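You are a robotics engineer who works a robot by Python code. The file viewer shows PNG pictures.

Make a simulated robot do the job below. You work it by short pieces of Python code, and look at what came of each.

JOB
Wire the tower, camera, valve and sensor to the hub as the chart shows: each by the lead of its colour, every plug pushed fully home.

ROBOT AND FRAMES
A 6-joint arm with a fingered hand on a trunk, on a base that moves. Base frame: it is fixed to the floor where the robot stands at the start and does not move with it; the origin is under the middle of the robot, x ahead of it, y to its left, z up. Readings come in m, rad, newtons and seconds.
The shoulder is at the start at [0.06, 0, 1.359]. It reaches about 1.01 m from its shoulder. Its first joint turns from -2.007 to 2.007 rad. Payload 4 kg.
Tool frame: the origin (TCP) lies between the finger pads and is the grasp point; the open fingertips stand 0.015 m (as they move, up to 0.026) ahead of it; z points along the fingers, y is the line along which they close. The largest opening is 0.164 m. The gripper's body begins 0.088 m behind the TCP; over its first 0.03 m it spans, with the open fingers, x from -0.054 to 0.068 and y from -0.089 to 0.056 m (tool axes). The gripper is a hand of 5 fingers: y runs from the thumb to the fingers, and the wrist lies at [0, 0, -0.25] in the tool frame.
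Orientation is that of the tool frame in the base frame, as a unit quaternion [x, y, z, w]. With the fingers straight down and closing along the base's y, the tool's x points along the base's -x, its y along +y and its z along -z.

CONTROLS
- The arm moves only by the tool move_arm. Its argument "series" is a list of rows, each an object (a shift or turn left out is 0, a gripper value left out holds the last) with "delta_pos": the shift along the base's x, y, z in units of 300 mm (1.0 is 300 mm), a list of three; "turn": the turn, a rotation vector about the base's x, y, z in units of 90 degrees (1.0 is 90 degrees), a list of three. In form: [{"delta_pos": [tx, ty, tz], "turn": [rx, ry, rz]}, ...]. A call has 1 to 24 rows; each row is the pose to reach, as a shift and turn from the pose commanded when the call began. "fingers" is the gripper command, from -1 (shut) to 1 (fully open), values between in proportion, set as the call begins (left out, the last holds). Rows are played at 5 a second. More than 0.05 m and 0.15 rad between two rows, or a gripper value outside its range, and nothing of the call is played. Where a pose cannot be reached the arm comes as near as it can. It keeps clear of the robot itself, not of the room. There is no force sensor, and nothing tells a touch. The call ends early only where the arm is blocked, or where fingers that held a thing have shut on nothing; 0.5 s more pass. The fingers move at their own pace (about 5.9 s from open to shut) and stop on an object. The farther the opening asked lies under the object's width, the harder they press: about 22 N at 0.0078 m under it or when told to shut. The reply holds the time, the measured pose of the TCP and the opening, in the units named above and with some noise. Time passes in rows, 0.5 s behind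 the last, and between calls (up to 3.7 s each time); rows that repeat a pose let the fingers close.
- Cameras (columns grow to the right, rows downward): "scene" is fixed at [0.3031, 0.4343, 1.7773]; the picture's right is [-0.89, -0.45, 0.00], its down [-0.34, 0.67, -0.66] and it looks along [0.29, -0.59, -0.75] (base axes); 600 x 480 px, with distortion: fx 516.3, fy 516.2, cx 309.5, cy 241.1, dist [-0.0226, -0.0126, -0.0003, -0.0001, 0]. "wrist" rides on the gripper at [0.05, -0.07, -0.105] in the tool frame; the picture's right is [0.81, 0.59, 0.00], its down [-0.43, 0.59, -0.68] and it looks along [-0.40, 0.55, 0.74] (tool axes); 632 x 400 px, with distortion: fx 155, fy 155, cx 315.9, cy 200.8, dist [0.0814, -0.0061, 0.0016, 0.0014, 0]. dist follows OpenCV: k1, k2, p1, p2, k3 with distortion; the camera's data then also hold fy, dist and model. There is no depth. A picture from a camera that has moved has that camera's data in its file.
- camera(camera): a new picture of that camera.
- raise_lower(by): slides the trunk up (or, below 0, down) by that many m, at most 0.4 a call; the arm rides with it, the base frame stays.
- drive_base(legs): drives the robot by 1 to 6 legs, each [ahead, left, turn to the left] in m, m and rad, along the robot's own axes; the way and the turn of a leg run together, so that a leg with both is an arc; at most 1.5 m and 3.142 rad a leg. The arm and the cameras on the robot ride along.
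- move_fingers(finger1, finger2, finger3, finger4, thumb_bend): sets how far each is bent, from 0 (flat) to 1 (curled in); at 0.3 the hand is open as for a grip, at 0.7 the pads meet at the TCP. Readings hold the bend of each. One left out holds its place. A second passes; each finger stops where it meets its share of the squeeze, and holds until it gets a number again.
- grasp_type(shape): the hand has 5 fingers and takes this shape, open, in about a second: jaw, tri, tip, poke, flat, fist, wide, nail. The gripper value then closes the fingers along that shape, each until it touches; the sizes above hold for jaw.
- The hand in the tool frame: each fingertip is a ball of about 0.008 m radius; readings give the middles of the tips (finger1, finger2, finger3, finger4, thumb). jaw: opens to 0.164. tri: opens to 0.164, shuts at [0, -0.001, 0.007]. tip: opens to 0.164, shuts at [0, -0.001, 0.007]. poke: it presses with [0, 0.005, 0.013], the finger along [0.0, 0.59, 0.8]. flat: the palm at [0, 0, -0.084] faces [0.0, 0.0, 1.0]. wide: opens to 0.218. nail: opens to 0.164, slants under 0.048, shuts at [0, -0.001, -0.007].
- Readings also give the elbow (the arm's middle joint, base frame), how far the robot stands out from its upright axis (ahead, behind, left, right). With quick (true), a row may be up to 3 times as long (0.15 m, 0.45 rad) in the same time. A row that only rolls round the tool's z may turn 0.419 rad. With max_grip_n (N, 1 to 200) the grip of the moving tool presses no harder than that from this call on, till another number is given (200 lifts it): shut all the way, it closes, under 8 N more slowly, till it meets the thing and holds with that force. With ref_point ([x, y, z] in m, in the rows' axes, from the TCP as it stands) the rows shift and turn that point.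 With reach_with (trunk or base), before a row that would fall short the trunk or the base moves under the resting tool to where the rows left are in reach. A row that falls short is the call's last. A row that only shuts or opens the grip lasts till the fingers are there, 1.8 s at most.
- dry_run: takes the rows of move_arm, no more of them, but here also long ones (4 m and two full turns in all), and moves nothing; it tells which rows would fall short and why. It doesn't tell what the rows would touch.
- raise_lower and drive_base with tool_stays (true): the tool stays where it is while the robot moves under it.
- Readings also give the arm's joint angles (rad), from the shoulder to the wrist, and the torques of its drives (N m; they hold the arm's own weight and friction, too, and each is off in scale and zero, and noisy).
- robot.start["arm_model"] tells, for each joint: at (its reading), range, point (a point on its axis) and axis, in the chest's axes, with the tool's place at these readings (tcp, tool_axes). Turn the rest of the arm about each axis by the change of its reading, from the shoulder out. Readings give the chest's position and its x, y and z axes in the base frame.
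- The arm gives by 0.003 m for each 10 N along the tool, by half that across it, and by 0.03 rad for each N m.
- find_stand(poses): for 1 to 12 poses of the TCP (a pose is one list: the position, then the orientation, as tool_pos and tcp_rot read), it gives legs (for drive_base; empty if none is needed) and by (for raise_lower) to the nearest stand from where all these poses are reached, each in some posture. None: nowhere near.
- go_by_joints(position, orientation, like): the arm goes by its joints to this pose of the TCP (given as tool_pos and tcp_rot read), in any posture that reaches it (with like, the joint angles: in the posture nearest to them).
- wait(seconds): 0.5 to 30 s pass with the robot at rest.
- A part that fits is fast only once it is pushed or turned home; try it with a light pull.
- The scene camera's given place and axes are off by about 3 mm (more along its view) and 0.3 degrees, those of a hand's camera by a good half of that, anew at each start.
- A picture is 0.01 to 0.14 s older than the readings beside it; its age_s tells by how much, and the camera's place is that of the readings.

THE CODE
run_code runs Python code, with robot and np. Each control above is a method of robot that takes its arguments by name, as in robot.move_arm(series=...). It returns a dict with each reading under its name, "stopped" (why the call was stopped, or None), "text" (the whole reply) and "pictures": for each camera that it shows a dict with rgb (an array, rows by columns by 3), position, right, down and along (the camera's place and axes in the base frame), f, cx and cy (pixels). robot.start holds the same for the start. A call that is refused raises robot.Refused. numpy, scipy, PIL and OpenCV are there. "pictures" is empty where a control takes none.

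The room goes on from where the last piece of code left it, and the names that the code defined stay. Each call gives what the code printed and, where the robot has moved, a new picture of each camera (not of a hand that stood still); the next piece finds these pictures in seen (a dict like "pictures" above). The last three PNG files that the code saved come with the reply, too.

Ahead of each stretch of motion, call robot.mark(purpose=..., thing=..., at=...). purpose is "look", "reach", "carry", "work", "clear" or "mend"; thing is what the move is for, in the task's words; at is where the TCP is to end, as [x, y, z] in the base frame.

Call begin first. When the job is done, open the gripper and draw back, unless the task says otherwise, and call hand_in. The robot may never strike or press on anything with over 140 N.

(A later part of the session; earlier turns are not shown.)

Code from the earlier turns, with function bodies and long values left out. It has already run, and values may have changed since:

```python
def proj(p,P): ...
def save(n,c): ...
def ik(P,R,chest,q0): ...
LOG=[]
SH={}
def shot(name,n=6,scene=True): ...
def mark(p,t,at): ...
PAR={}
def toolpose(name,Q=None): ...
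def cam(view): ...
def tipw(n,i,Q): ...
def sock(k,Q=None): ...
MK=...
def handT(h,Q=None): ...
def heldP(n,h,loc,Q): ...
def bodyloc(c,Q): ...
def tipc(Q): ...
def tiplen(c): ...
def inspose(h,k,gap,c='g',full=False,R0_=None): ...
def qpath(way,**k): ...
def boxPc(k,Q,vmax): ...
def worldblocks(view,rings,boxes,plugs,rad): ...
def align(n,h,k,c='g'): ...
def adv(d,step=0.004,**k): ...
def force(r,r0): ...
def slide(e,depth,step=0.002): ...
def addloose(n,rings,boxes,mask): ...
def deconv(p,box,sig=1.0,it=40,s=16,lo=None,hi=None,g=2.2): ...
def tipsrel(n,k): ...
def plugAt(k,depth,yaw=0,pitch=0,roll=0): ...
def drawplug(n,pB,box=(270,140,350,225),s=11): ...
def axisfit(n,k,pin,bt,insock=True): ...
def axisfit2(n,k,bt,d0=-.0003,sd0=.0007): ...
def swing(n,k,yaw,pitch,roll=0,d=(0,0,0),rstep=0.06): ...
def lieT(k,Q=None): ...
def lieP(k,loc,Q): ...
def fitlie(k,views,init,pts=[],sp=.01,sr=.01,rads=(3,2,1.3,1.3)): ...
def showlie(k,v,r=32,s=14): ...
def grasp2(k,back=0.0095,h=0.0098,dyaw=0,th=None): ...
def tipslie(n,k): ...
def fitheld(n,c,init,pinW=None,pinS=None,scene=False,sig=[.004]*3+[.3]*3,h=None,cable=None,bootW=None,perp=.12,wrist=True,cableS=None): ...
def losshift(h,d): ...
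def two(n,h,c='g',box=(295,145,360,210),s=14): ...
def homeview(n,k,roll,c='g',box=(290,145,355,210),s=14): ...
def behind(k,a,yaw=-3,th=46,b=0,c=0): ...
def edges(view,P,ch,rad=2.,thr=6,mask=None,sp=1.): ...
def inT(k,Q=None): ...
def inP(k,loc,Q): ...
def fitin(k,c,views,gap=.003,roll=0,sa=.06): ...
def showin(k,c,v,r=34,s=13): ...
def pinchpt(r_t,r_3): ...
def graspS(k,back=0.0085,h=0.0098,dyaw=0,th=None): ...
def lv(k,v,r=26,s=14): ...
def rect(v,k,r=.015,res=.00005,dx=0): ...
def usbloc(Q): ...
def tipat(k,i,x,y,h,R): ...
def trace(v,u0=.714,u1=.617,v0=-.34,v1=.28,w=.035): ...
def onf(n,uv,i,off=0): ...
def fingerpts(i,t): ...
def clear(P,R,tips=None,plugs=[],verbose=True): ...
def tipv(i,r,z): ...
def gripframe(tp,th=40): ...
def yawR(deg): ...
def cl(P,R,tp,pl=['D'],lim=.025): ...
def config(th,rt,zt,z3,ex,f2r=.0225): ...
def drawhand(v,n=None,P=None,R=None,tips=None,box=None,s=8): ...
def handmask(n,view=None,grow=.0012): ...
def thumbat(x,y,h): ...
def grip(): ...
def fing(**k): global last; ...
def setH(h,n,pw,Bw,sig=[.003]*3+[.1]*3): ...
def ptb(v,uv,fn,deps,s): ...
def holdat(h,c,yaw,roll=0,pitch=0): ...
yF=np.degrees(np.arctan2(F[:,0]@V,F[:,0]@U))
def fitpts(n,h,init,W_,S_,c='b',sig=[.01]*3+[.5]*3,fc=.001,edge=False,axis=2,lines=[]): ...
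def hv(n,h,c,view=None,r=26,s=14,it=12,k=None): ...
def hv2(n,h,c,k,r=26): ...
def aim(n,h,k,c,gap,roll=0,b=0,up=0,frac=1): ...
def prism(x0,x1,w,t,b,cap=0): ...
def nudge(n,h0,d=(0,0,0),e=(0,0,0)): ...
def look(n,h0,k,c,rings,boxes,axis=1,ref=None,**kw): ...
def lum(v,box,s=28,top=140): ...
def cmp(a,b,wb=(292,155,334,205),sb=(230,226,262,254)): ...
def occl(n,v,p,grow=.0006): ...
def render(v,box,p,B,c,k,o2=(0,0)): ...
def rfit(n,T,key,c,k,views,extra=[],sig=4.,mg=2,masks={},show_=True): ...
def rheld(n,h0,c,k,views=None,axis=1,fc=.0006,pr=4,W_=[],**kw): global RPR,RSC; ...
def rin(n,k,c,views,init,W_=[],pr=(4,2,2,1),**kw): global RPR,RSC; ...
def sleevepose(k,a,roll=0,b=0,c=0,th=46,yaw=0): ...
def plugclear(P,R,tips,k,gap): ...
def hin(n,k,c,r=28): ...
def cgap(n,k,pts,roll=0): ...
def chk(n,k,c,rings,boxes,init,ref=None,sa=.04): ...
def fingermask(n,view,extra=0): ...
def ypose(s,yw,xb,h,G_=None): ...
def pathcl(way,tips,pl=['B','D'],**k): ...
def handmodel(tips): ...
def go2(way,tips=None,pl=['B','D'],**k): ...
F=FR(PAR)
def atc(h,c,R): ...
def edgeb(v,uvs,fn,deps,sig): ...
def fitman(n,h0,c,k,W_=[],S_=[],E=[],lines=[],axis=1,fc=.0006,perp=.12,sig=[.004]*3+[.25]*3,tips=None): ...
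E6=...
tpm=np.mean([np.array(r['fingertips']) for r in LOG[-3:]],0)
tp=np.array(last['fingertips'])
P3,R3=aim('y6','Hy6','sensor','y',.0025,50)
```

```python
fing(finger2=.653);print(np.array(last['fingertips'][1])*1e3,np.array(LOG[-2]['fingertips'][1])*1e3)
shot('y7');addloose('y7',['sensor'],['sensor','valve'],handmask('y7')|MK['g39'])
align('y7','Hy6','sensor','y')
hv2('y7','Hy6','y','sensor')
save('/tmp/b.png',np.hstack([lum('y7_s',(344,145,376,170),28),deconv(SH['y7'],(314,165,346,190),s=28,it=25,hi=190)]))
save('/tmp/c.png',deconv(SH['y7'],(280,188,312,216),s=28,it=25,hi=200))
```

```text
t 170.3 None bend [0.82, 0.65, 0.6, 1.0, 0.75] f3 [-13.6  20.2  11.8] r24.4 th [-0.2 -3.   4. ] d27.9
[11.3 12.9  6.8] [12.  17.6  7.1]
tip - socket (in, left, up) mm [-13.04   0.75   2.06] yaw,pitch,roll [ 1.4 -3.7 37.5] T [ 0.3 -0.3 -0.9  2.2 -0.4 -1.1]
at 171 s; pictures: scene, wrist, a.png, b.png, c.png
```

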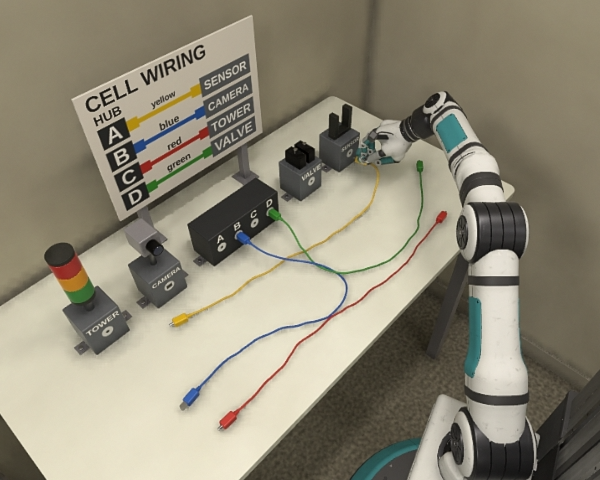

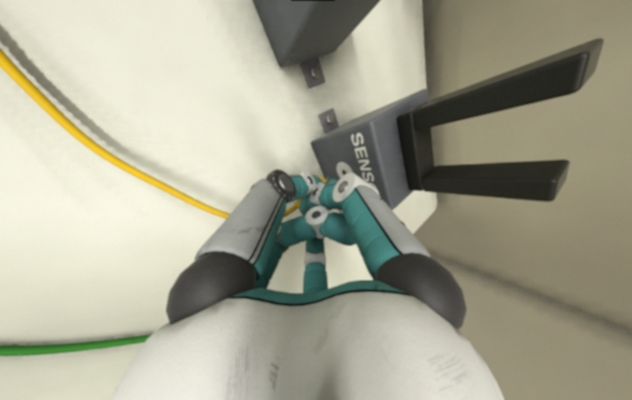

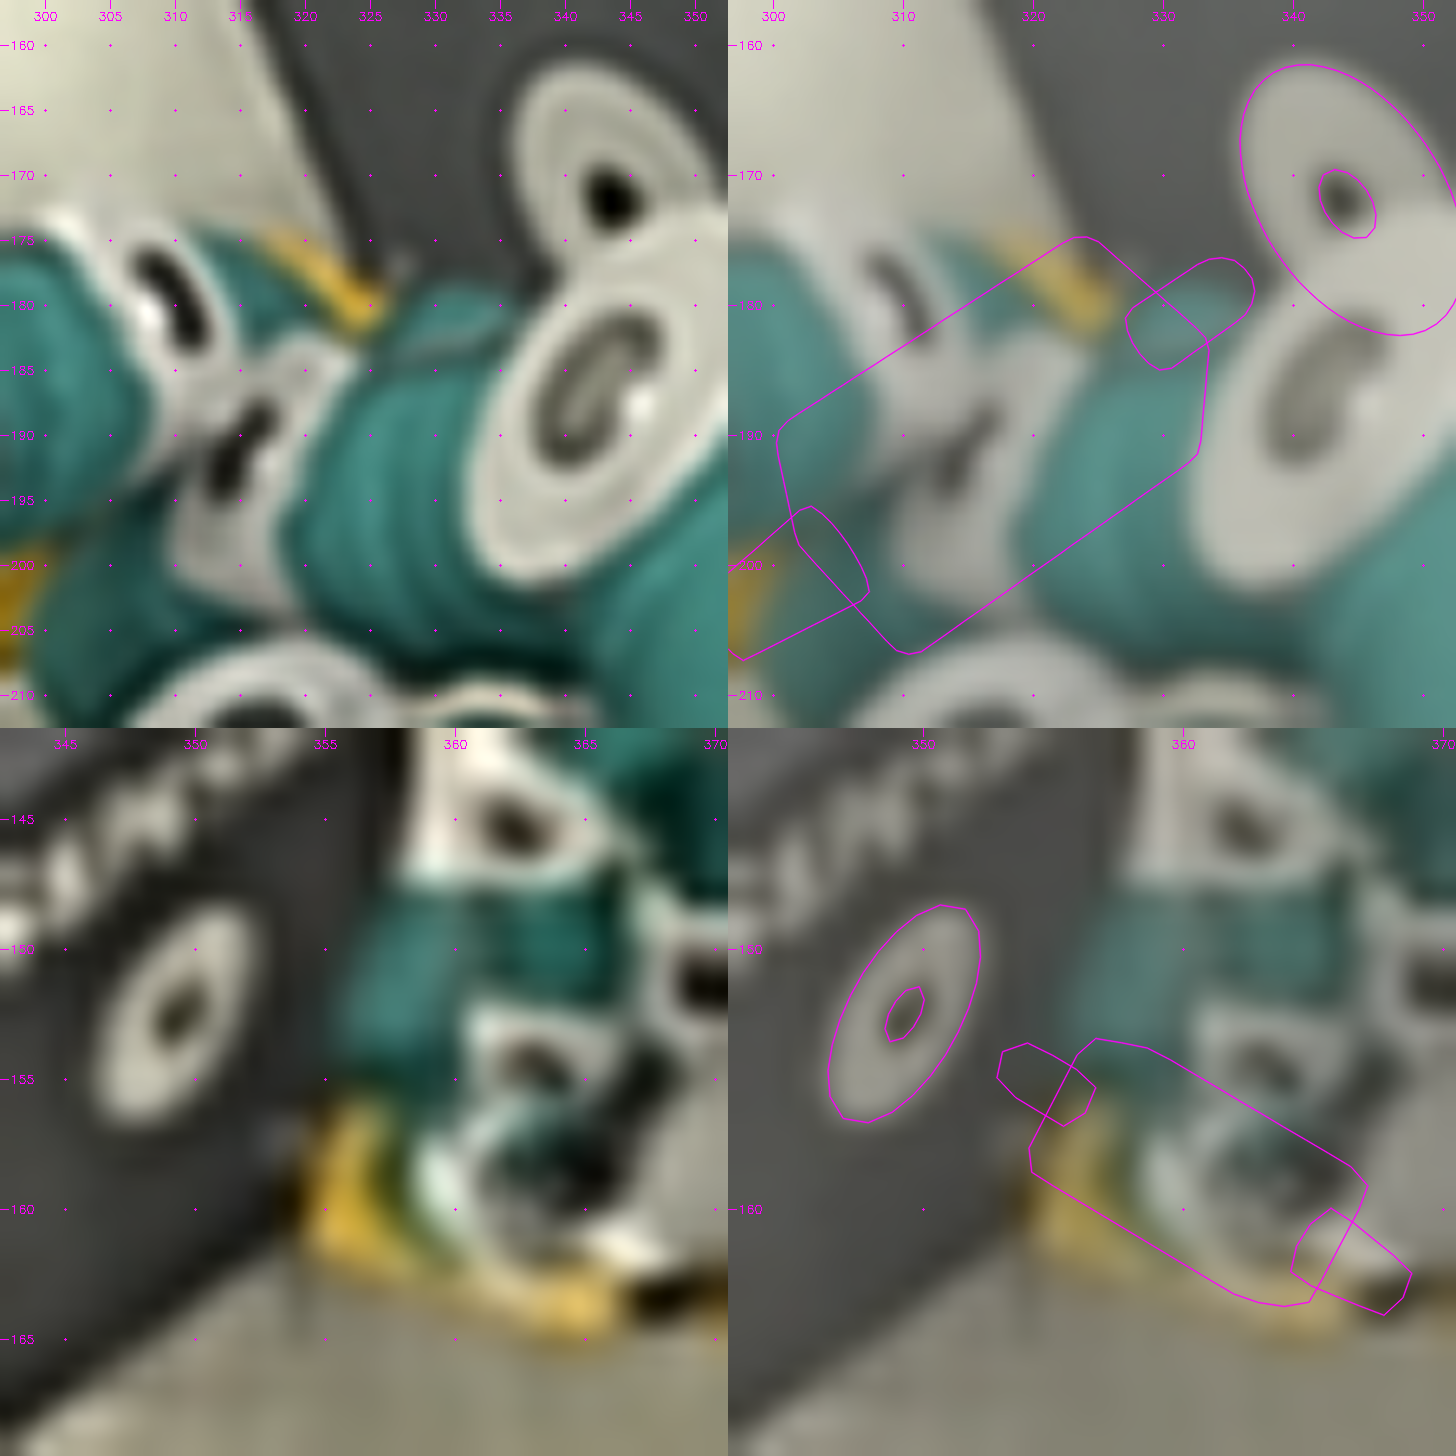

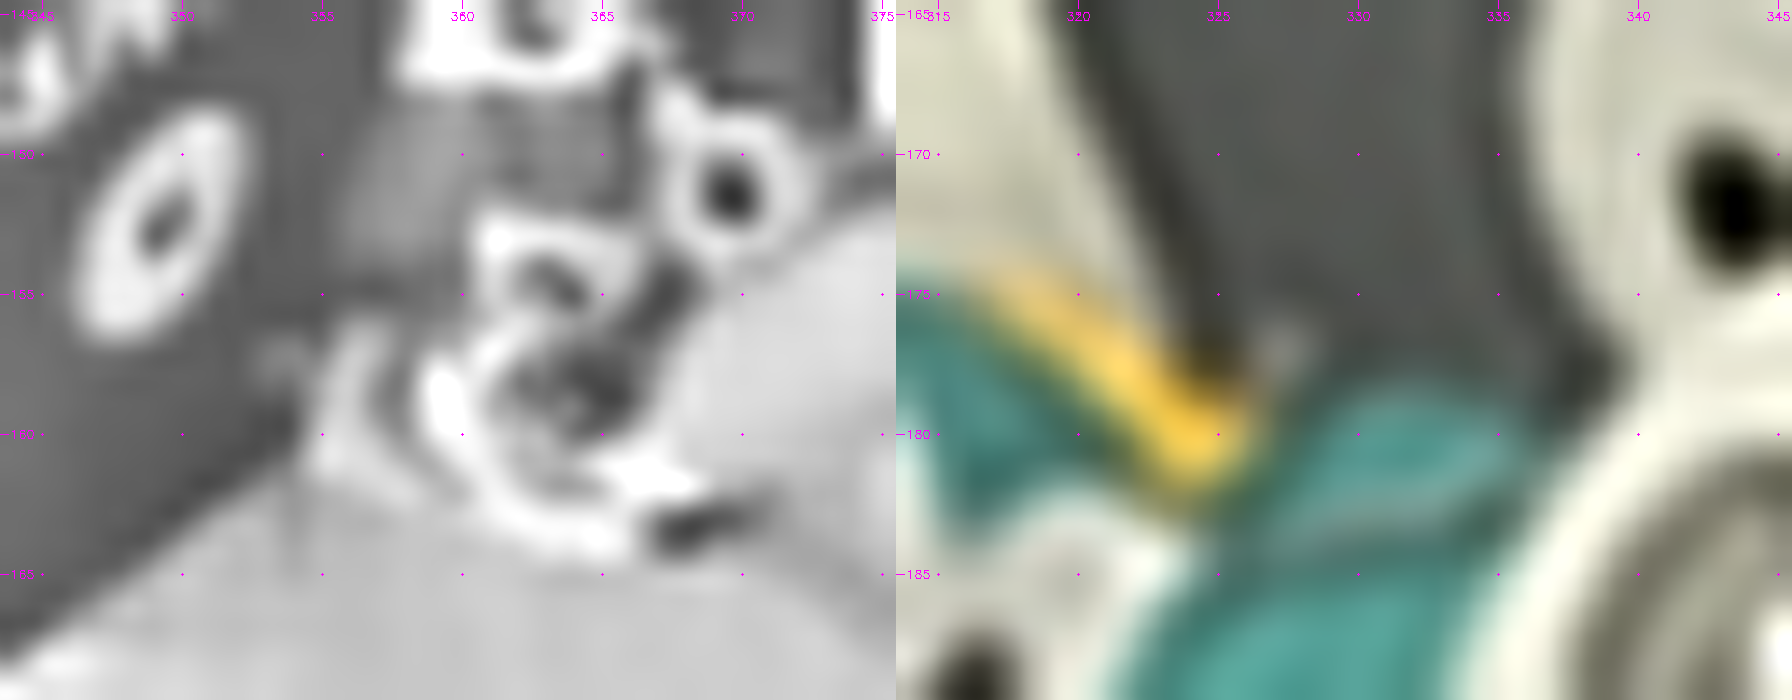

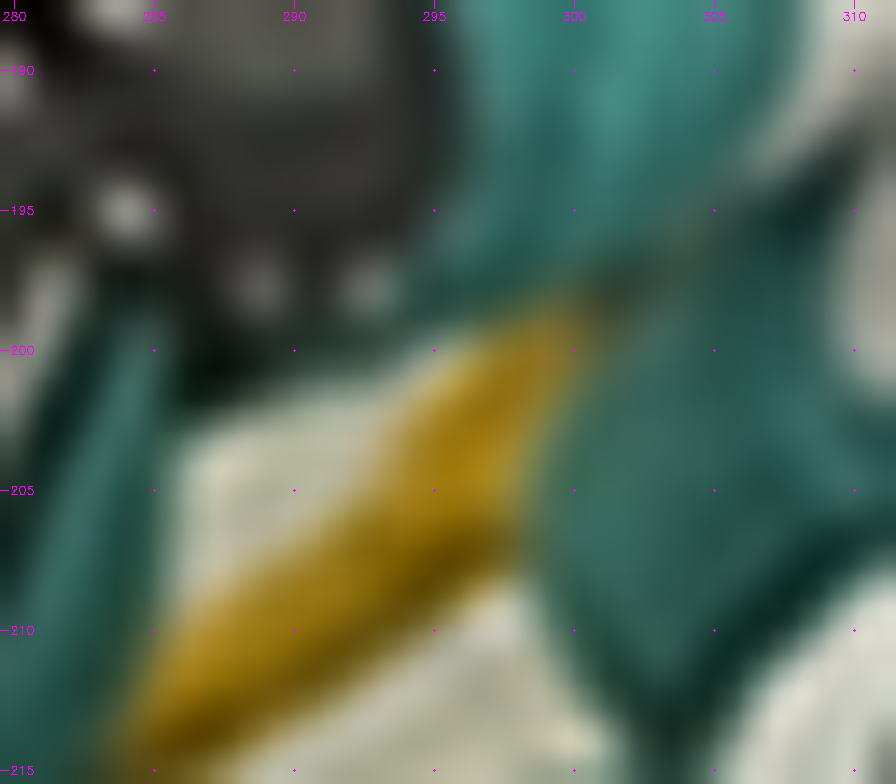

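```python
E7=[('','body',[(317.5,173.8),(320.5,174.8),(322.8,176.7),(325.8,179.2)],.4),
    ('','boot',[(296.3,200.2),(293.3,202.9)],.6),
    ('_s','body',[(355.5,156.5),(354.9,158.5),(354.5,160.5),(355,162),(358,163),(361,163.9),(364.5,164.7),(366.2,163.6)],.22)]
tpm=np.array(last['fingertips'])
h0=nudge('y7','Hy6',(-2,0,-5),(0,10,0))
e=fitman('y7',h0,'y','sensor',[((326.3,177.9),(22.25,0,0),.5)],[((353.8,157.6),(22.25,0,0),.3)],E7,[('',(292,208.2),.6),('_s',(371,163.0),.7)],tips=tpm)
hv2('y7','Hy7','y','sensor')
```

```text
Hy7 [-5.9 -8.4 -2.1] [19.8  4.8 -3.4] sd [0.4 0.4 0.4] [2.9 1.5 1.5] 
 res [[0.6, -1.0], [-0.5, 1.5], [0.5, 2.0, 0.8, -0.8], [-0.6, 0.2], [-0.1, -0.1, -1.0, 0.7, 0.6, 0.1, -0.3, 0.1], [0.3], [-1.2], [-0.3, -1.1, -0.0]]
 tips in plug f1,f2,f3,th [[-20.5, 6.3, 13.3], [8.7, 7.0, 18.6], [-0.8, -14.0, 5.7], [-4.5, 13.7, 5.5]]
tip - socket (in, left, up) mm [-15.63   3.9   -6.77] yaw,pitch,roll [ 4.7  8.  35.7] T [ 0.3 -0.3 -0.9  2.2 -0.4 -1.1]
at 171 s; pictures: a.png
```

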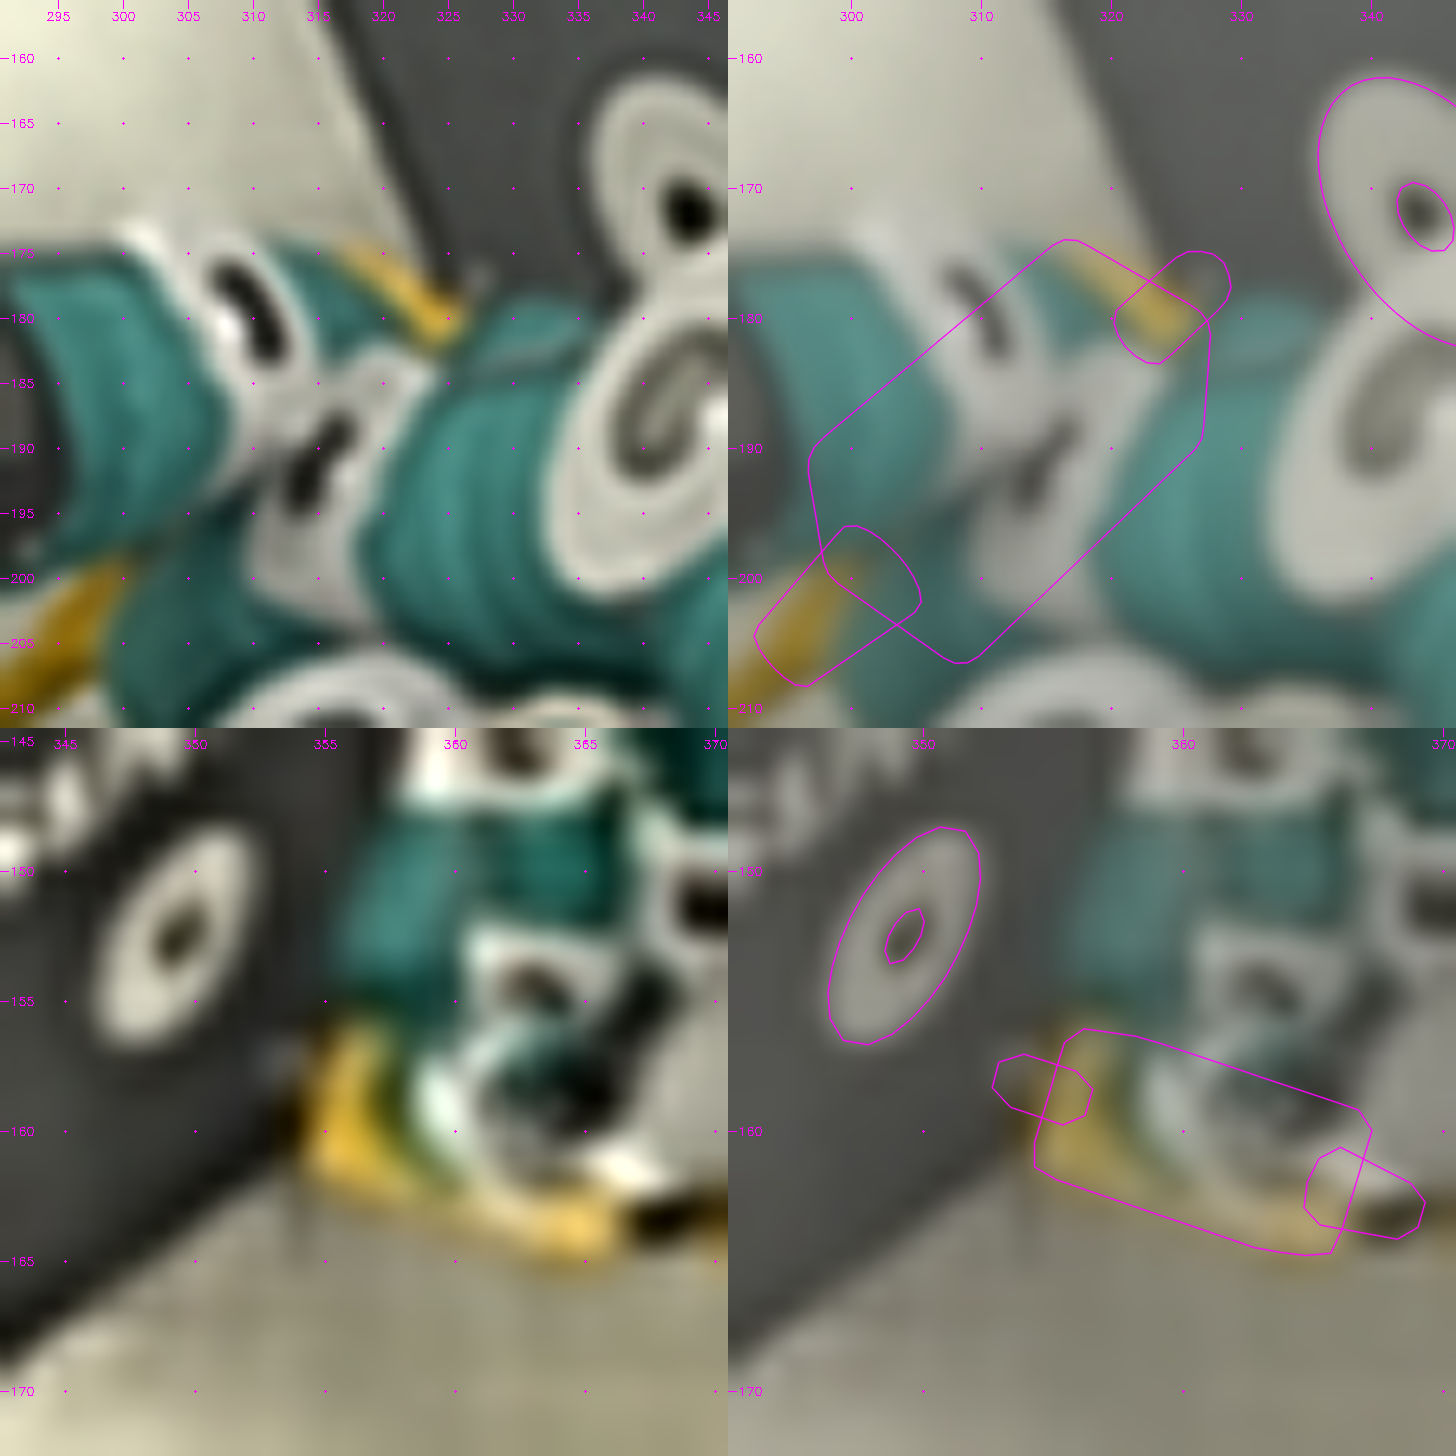

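```python
tp=np.array(last['fingertips'])
for ro in(36,45,50):
    P3,R3=aim('y7','Hy7','sensor','y',.0025,ro)
    print(ro,cl(P3,R3,tp),cl(P3+F[:,0]*.0065,R3,tp));qpath([(P3,R3),(P3+F[:,0]*.012,R3)],step=.003,rstep=.05)
```

```text
36 {'sensor': (11.3, 'f2')} {'sensor': (4.8, 'f2')}
8 rows min [1.09 0.68 0.   1.06 0.81 1.03 0.09] max [1.11 0.72 0.   1.18 0.96 1.16 0.19] maxstep 0.05 err 0.0
45 {'sensor': (11.3, 'f2')} {'sensor': (4.8, 'f2')}
9 rows min [1.1  0.74 0.   1.04 0.81 1.15 0.18] max [1.13 0.78 0.   1.09 1.01 1.18 0.21] maxstep 0.05 err 0.0
50 {'sensor': (11.3, 'f2')} {'sensor': (4.8, 'f2')}
11 rows min [1.1  0.74 0.   0.98 0.8  1.19 0.21] max [1.15 0.82 0.   1.03 1.04 1.22 0.26] maxstep 0.04 err 0.0
at 171 s; pictures: none, as the robot has not moved
```

```python
P3,R3=aim('y7','Hy7','sensor','y',.0025,46)
mark('work','push the yellow plug into the sensor',P3+F[:,0]*.012)
go2([(P3,R3)],step=.004,rstep=.04);grip()
def see(n,h,k,c,rings,boxes,ref=None):
    shot(n);addloose(n,rings,boxes,handmask(n)|MK['g39'])
    if ref: print('force',force(last,SH[ref]['r']))
    align(n,h,k,c);hv2(n,h,c,k)
    x,y=proj(cam(n+'_s'),heldP(n,h,np.array([.004,0,0]),PAR))[0].astype(int);X,Y=proj(cam(n),heldP(n,h,np.array([.022,0,0]),PAR))[0].astype(int)
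    save('/tmp/b.png',np.hstack([lum(n+'_s',(x-16,y-13,x+16,y+12),28),deconv(SH[n],(X-16,Y-13,X+16,Y+12),s=28,it=25,hi=220)]))
see('y8','Hy7','sensor','y',['sensor'],['sensor','valve'])
```

```text
7 rows min [1.1  0.74 0.   1.04 0.8  1.17 0.19] max [1.14 0.76 0.   1.08 1.01 1.18 0.2 ] maxstep 0.04 err 0.0
 rows 7 err mm uvz [-0.3 -0.6  1.4] mrad [-4.5  5.6 -8.7]
bend [0.82, 0.65, 0.59, 1.0, 0.76] f3 [-16.2  19.   11.7] r25.0 th [ 0.1 -1.7  3. ] d27.7
tip - socket (in, left, up) mm [-1.37  0.52  1.1 ] yaw,pitch,roll [-0.2  0.1 45.6] T [ 0.8  0.1 -0.2  2.  -1.3  0.9]
at 173 s; pictures: scene, wrist, a.png, b.png
```

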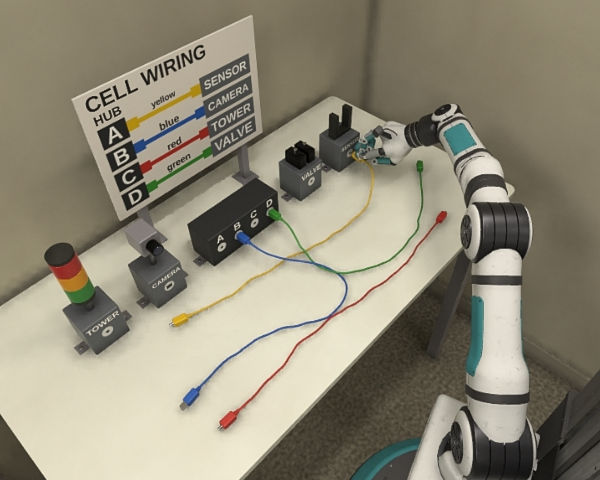

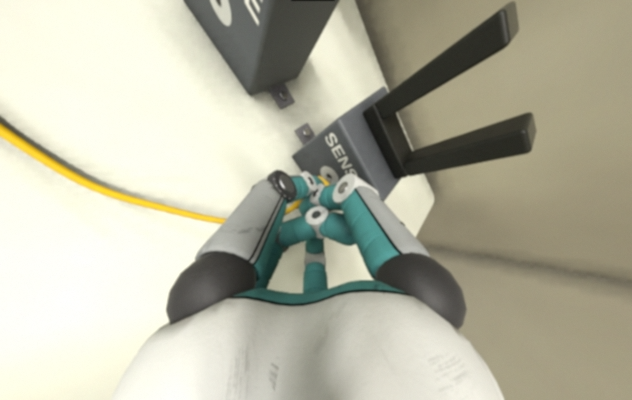

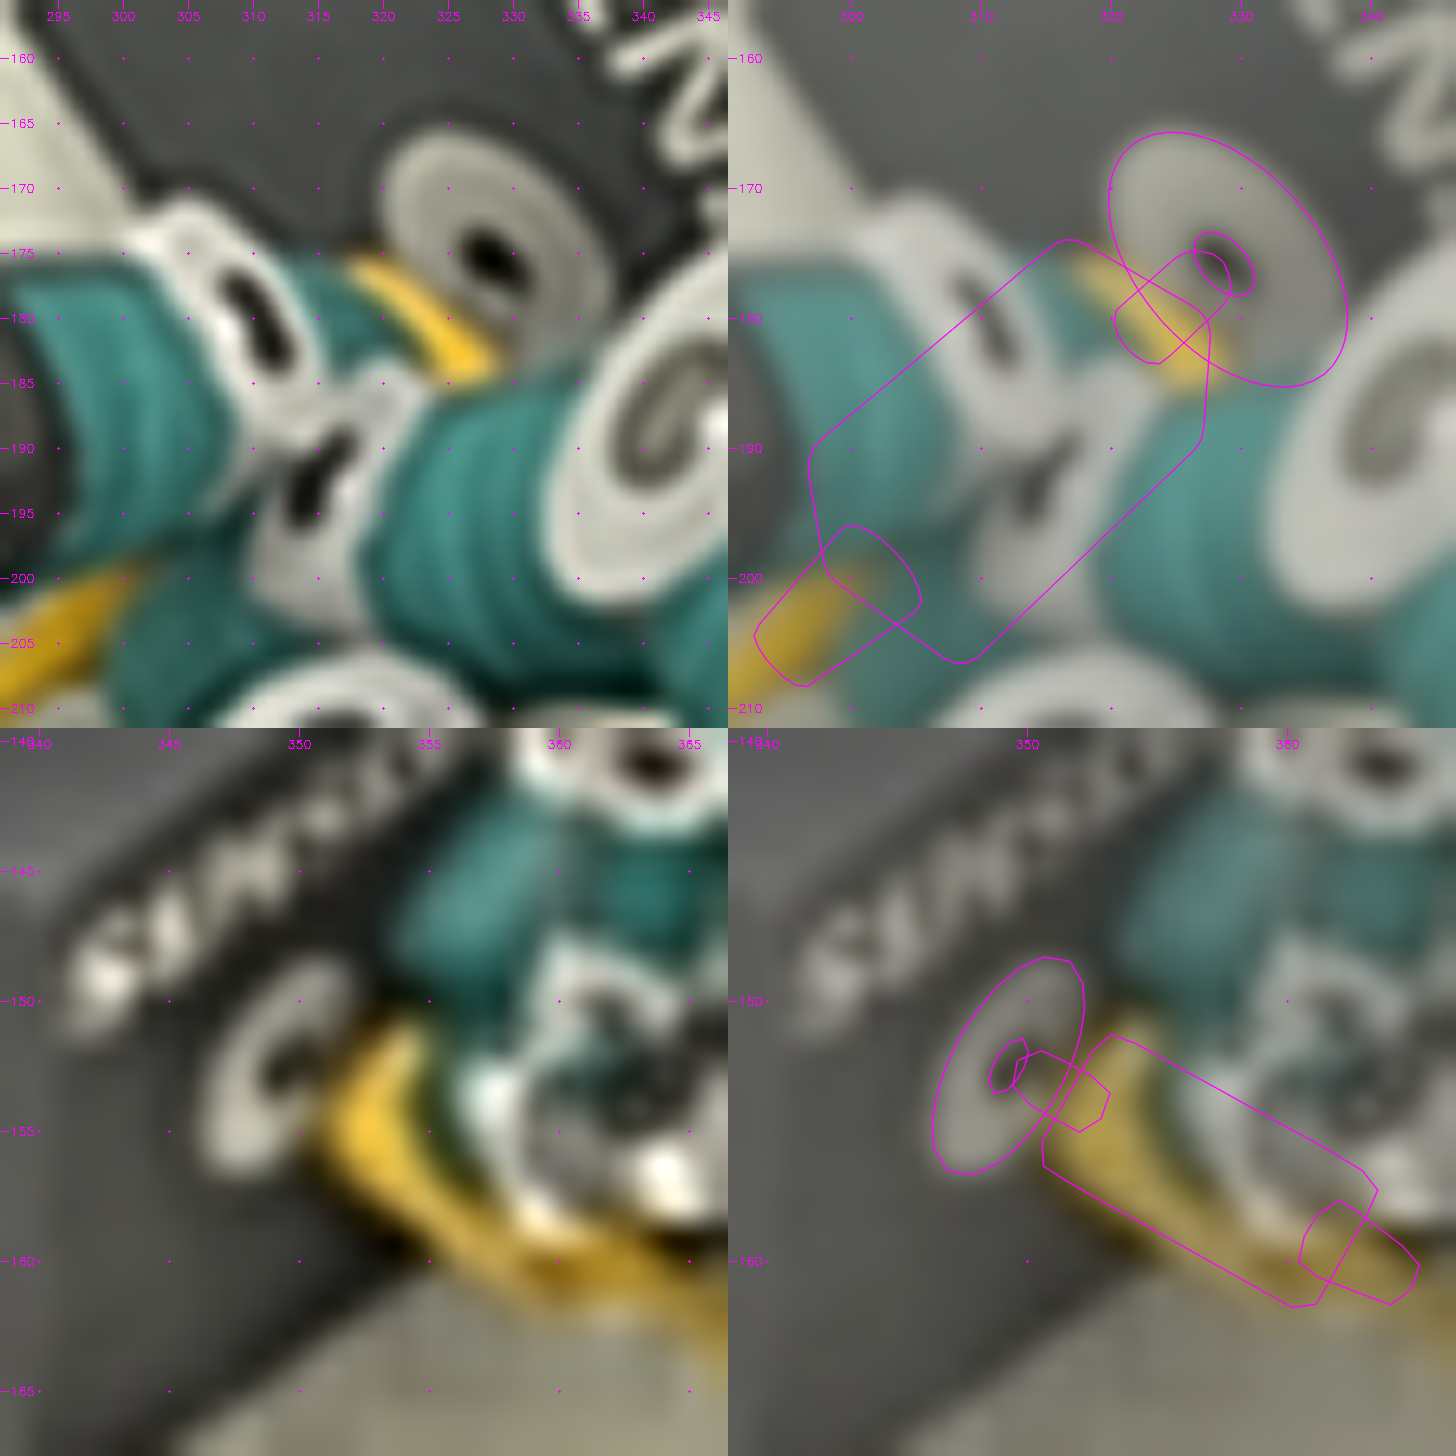

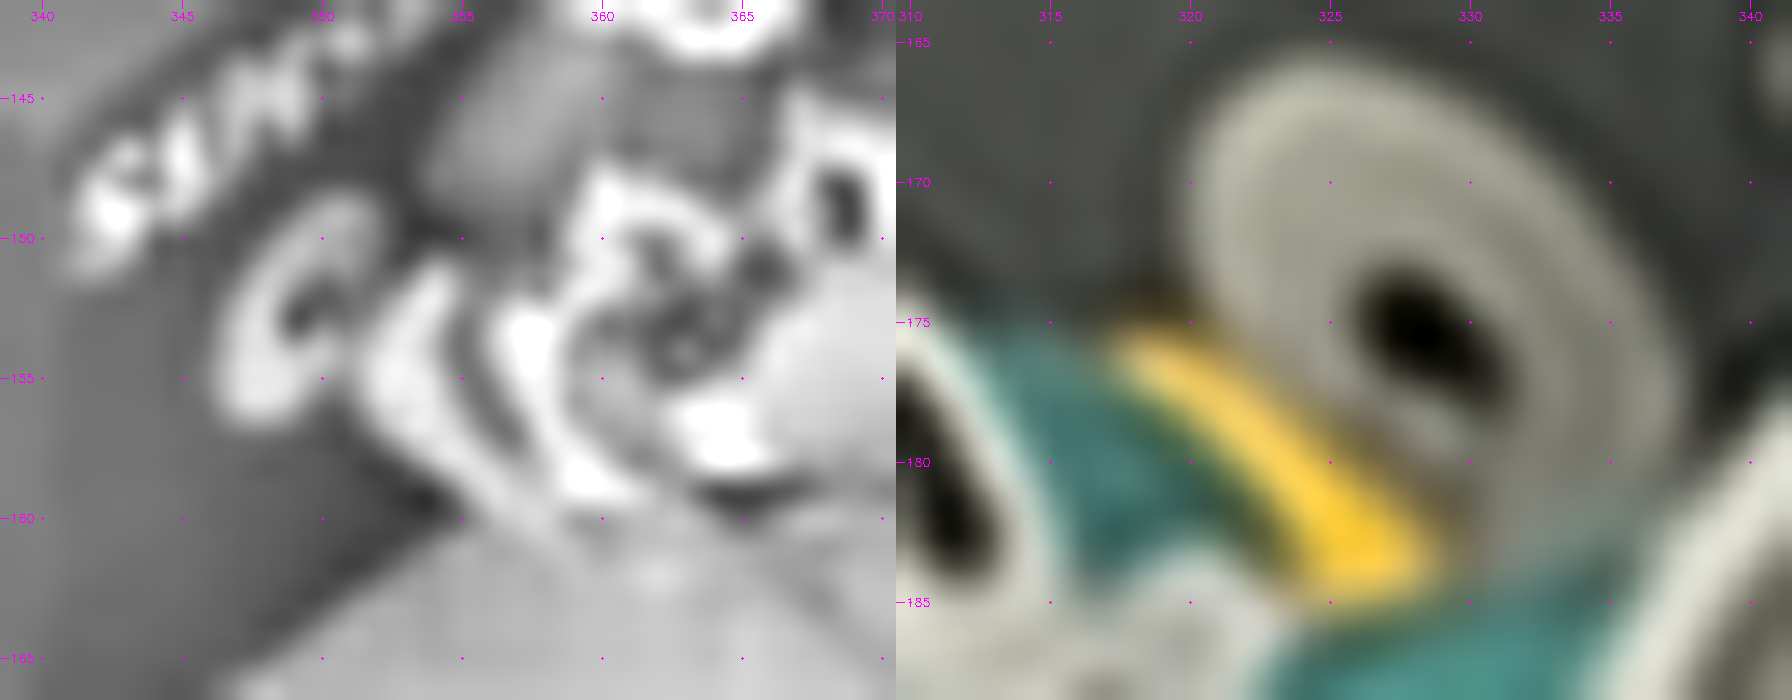

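```python
E8=[('','body',[(318.3,175.1),(321,175.9),(323.5,177.7),(326,180),(328.6,182.7)],.35),
    ('','boot',[(296.3,201.2),(293.3,203.4)],.8),
    ('_s','body',[(353.9,150.8),(352.6,152.5),(351.4,154.2),(351.4,156.2),(353.3,158.0),(355.5,159.3),(359,161.1)],.2)]
tpm=np.array(last['fingertips'])
e=fitman('y8','Hy7','y','sensor',[((327.8,179.6),(22.25,0,0),.6)],[((350.7,152.6),(22.25,0,0),.3)],E8,[('',(292,207.7),.8)],tips=tpm)
hv2('y8','Hy8','y','sensor')
H8=PAR['Hy8'].copy()
W8=[((327.8,179.6),(22.25,0,0),.6)]+[(proj(cam('y8'),heldP('y8','Hy8',np.array(x)/1e3,PAR))[0],x,.5) for x in((14.3,7,-7),(14.3,7,7),(-25,0,0))]
rheld('y8',H8,'y','sensor',views=['y8_s'],axis=1,pr=3,W_=W8)
```

```text
Hy8 [-5.9 -9.2 -1.6] [28.1  4.5 -6.1] sd [0.4 0.5 0.4] [3.1 1.5 1.6] 
 res [[-0.6, -1.1], [0.5, 0.3], [-0.7, 0.8, 1.0, 0.0, -0.7], [-1.0, -0.2], [0.3, -0.7, -0.6, 0.1, 0.7, 0.7, -0.4], [0.5], [0.6, -0.9, -0.1]]
 tips in plug f1,f2,f3,th [[-22.0, 5.3, 13.0], [9.9, 8.1, 17.7], [-2.1, -13.4, 4.9], [-5.2, 14.1, 4.3]]
tip - socket (in, left, up) mm [-1.41 -1.51  0.82] yaw,pitch,roll [-2.7  1.  54. ] T [ 0.8  0.1 -0.2  2.  -1.3  0.9]
rms [1.27] step [-0.7  0.4  1.  -0.3 -0.9  0.6 -0.4  0.4]
rms [1.3] step [ 0.   0.  -0.   0.1  0.2 -0.1 -0.4  0.4]
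Hy8 [-6.6 -8.9 -0.6] [27.6  2.9 -4.9] sd [0.14 0.2  0.16] [1.2 0.5 0.6] [[-0.5, -0.5], [0.3, -0.9], [0.4, 0.4], [0.4, 0.7], [-0.8, 1.5]] 
 tips in plug f1,f2,f3,th [[-20.9, 5.1, 12.7], [11.2, 6.8, 16.9], [-1.6, -14.2, 4.1], [-3.9, 13.5, 3.8]]
tip - socket (in, left, up) mm [-2.19 -1.5   2.69] yaw,pitch,roll [-2.4 -0.9 53.5] T [ 0.8  0.1 -0.2  2.  -1.3  0.9]
at 173 s; pictures: a.png, b.png
```

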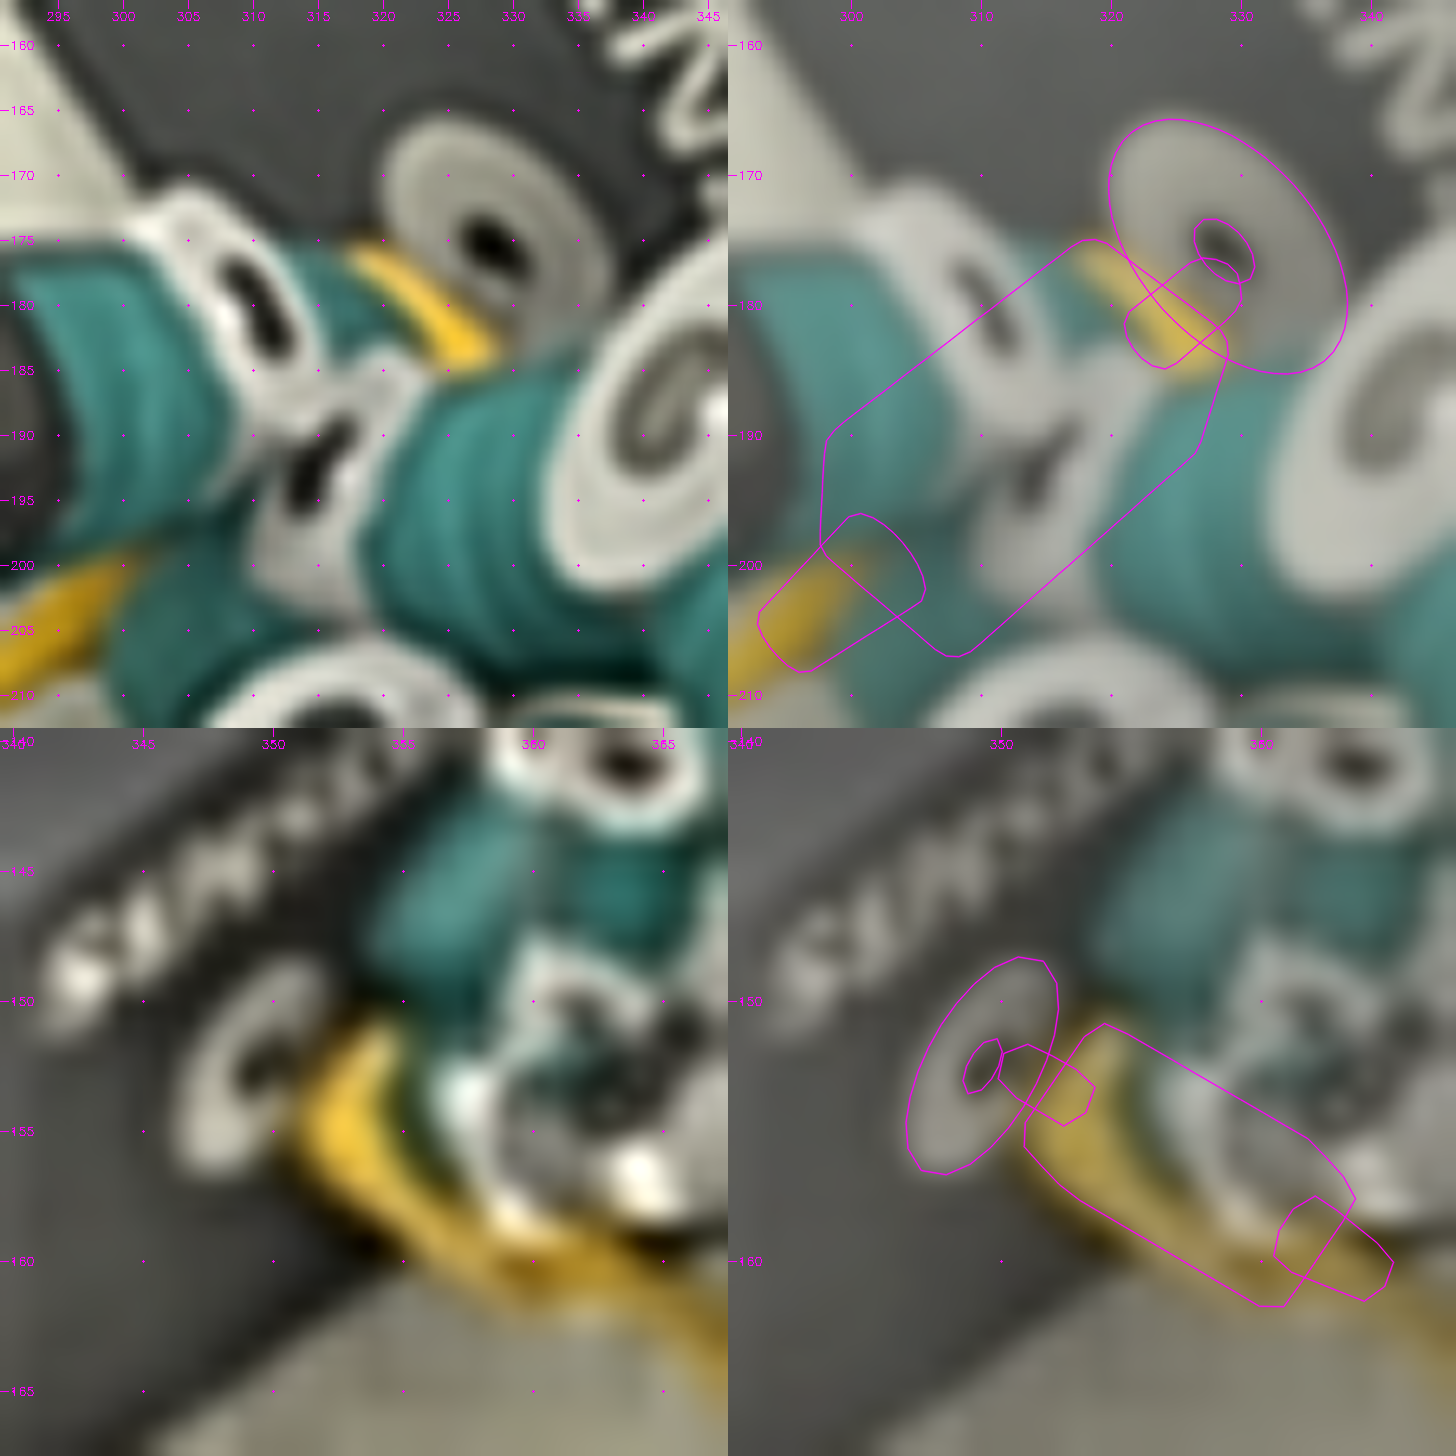

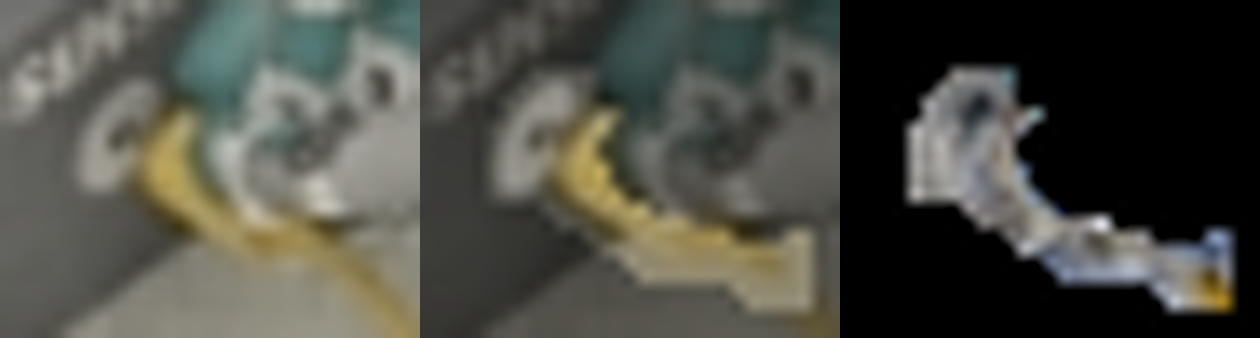

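```python
PAR['Hy8']=.72*H8+.28*PAR['Hy8']
P3,R3=aim('y8','Hy8','sensor','y',.001,54)
go2([(P3,R3),(P3+F[:,0]*.004,R3)],step=.0015,rstep=.025);grip()
see('y9','Hy8','sensor','y',['sensor'],['sensor','valve'],'y8')
```

```text
5 rows min [1.14 0.77 0.   1.01 1.01 1.18 0.17] max [1.14 0.8  0.   1.06 1.01 1.22 0.18] maxstep 0.03 err 0.0
 rows 5 err mm uvz [-0.5 -1.4  0.2] mrad [-1.3  4.7 -4.2]
bend [0.82, 0.65, 0.59, 1.0, 0.76] f3 [-16.2  19.   11.7] r25.0 th [ 0.1 -1.7  3. ] d27.7
force [ 0.7 -0.7  0.4]
tip - socket (in, left, up) mm [ 2.06  0.14 -0.96] yaw,pitch,roll [ 0.2 -0.  54.2] T [ 0.4  1.   0.1  1.7 -1.   0.6]
at 174 s; pictures: scene, wrist, a.png, b.png
```

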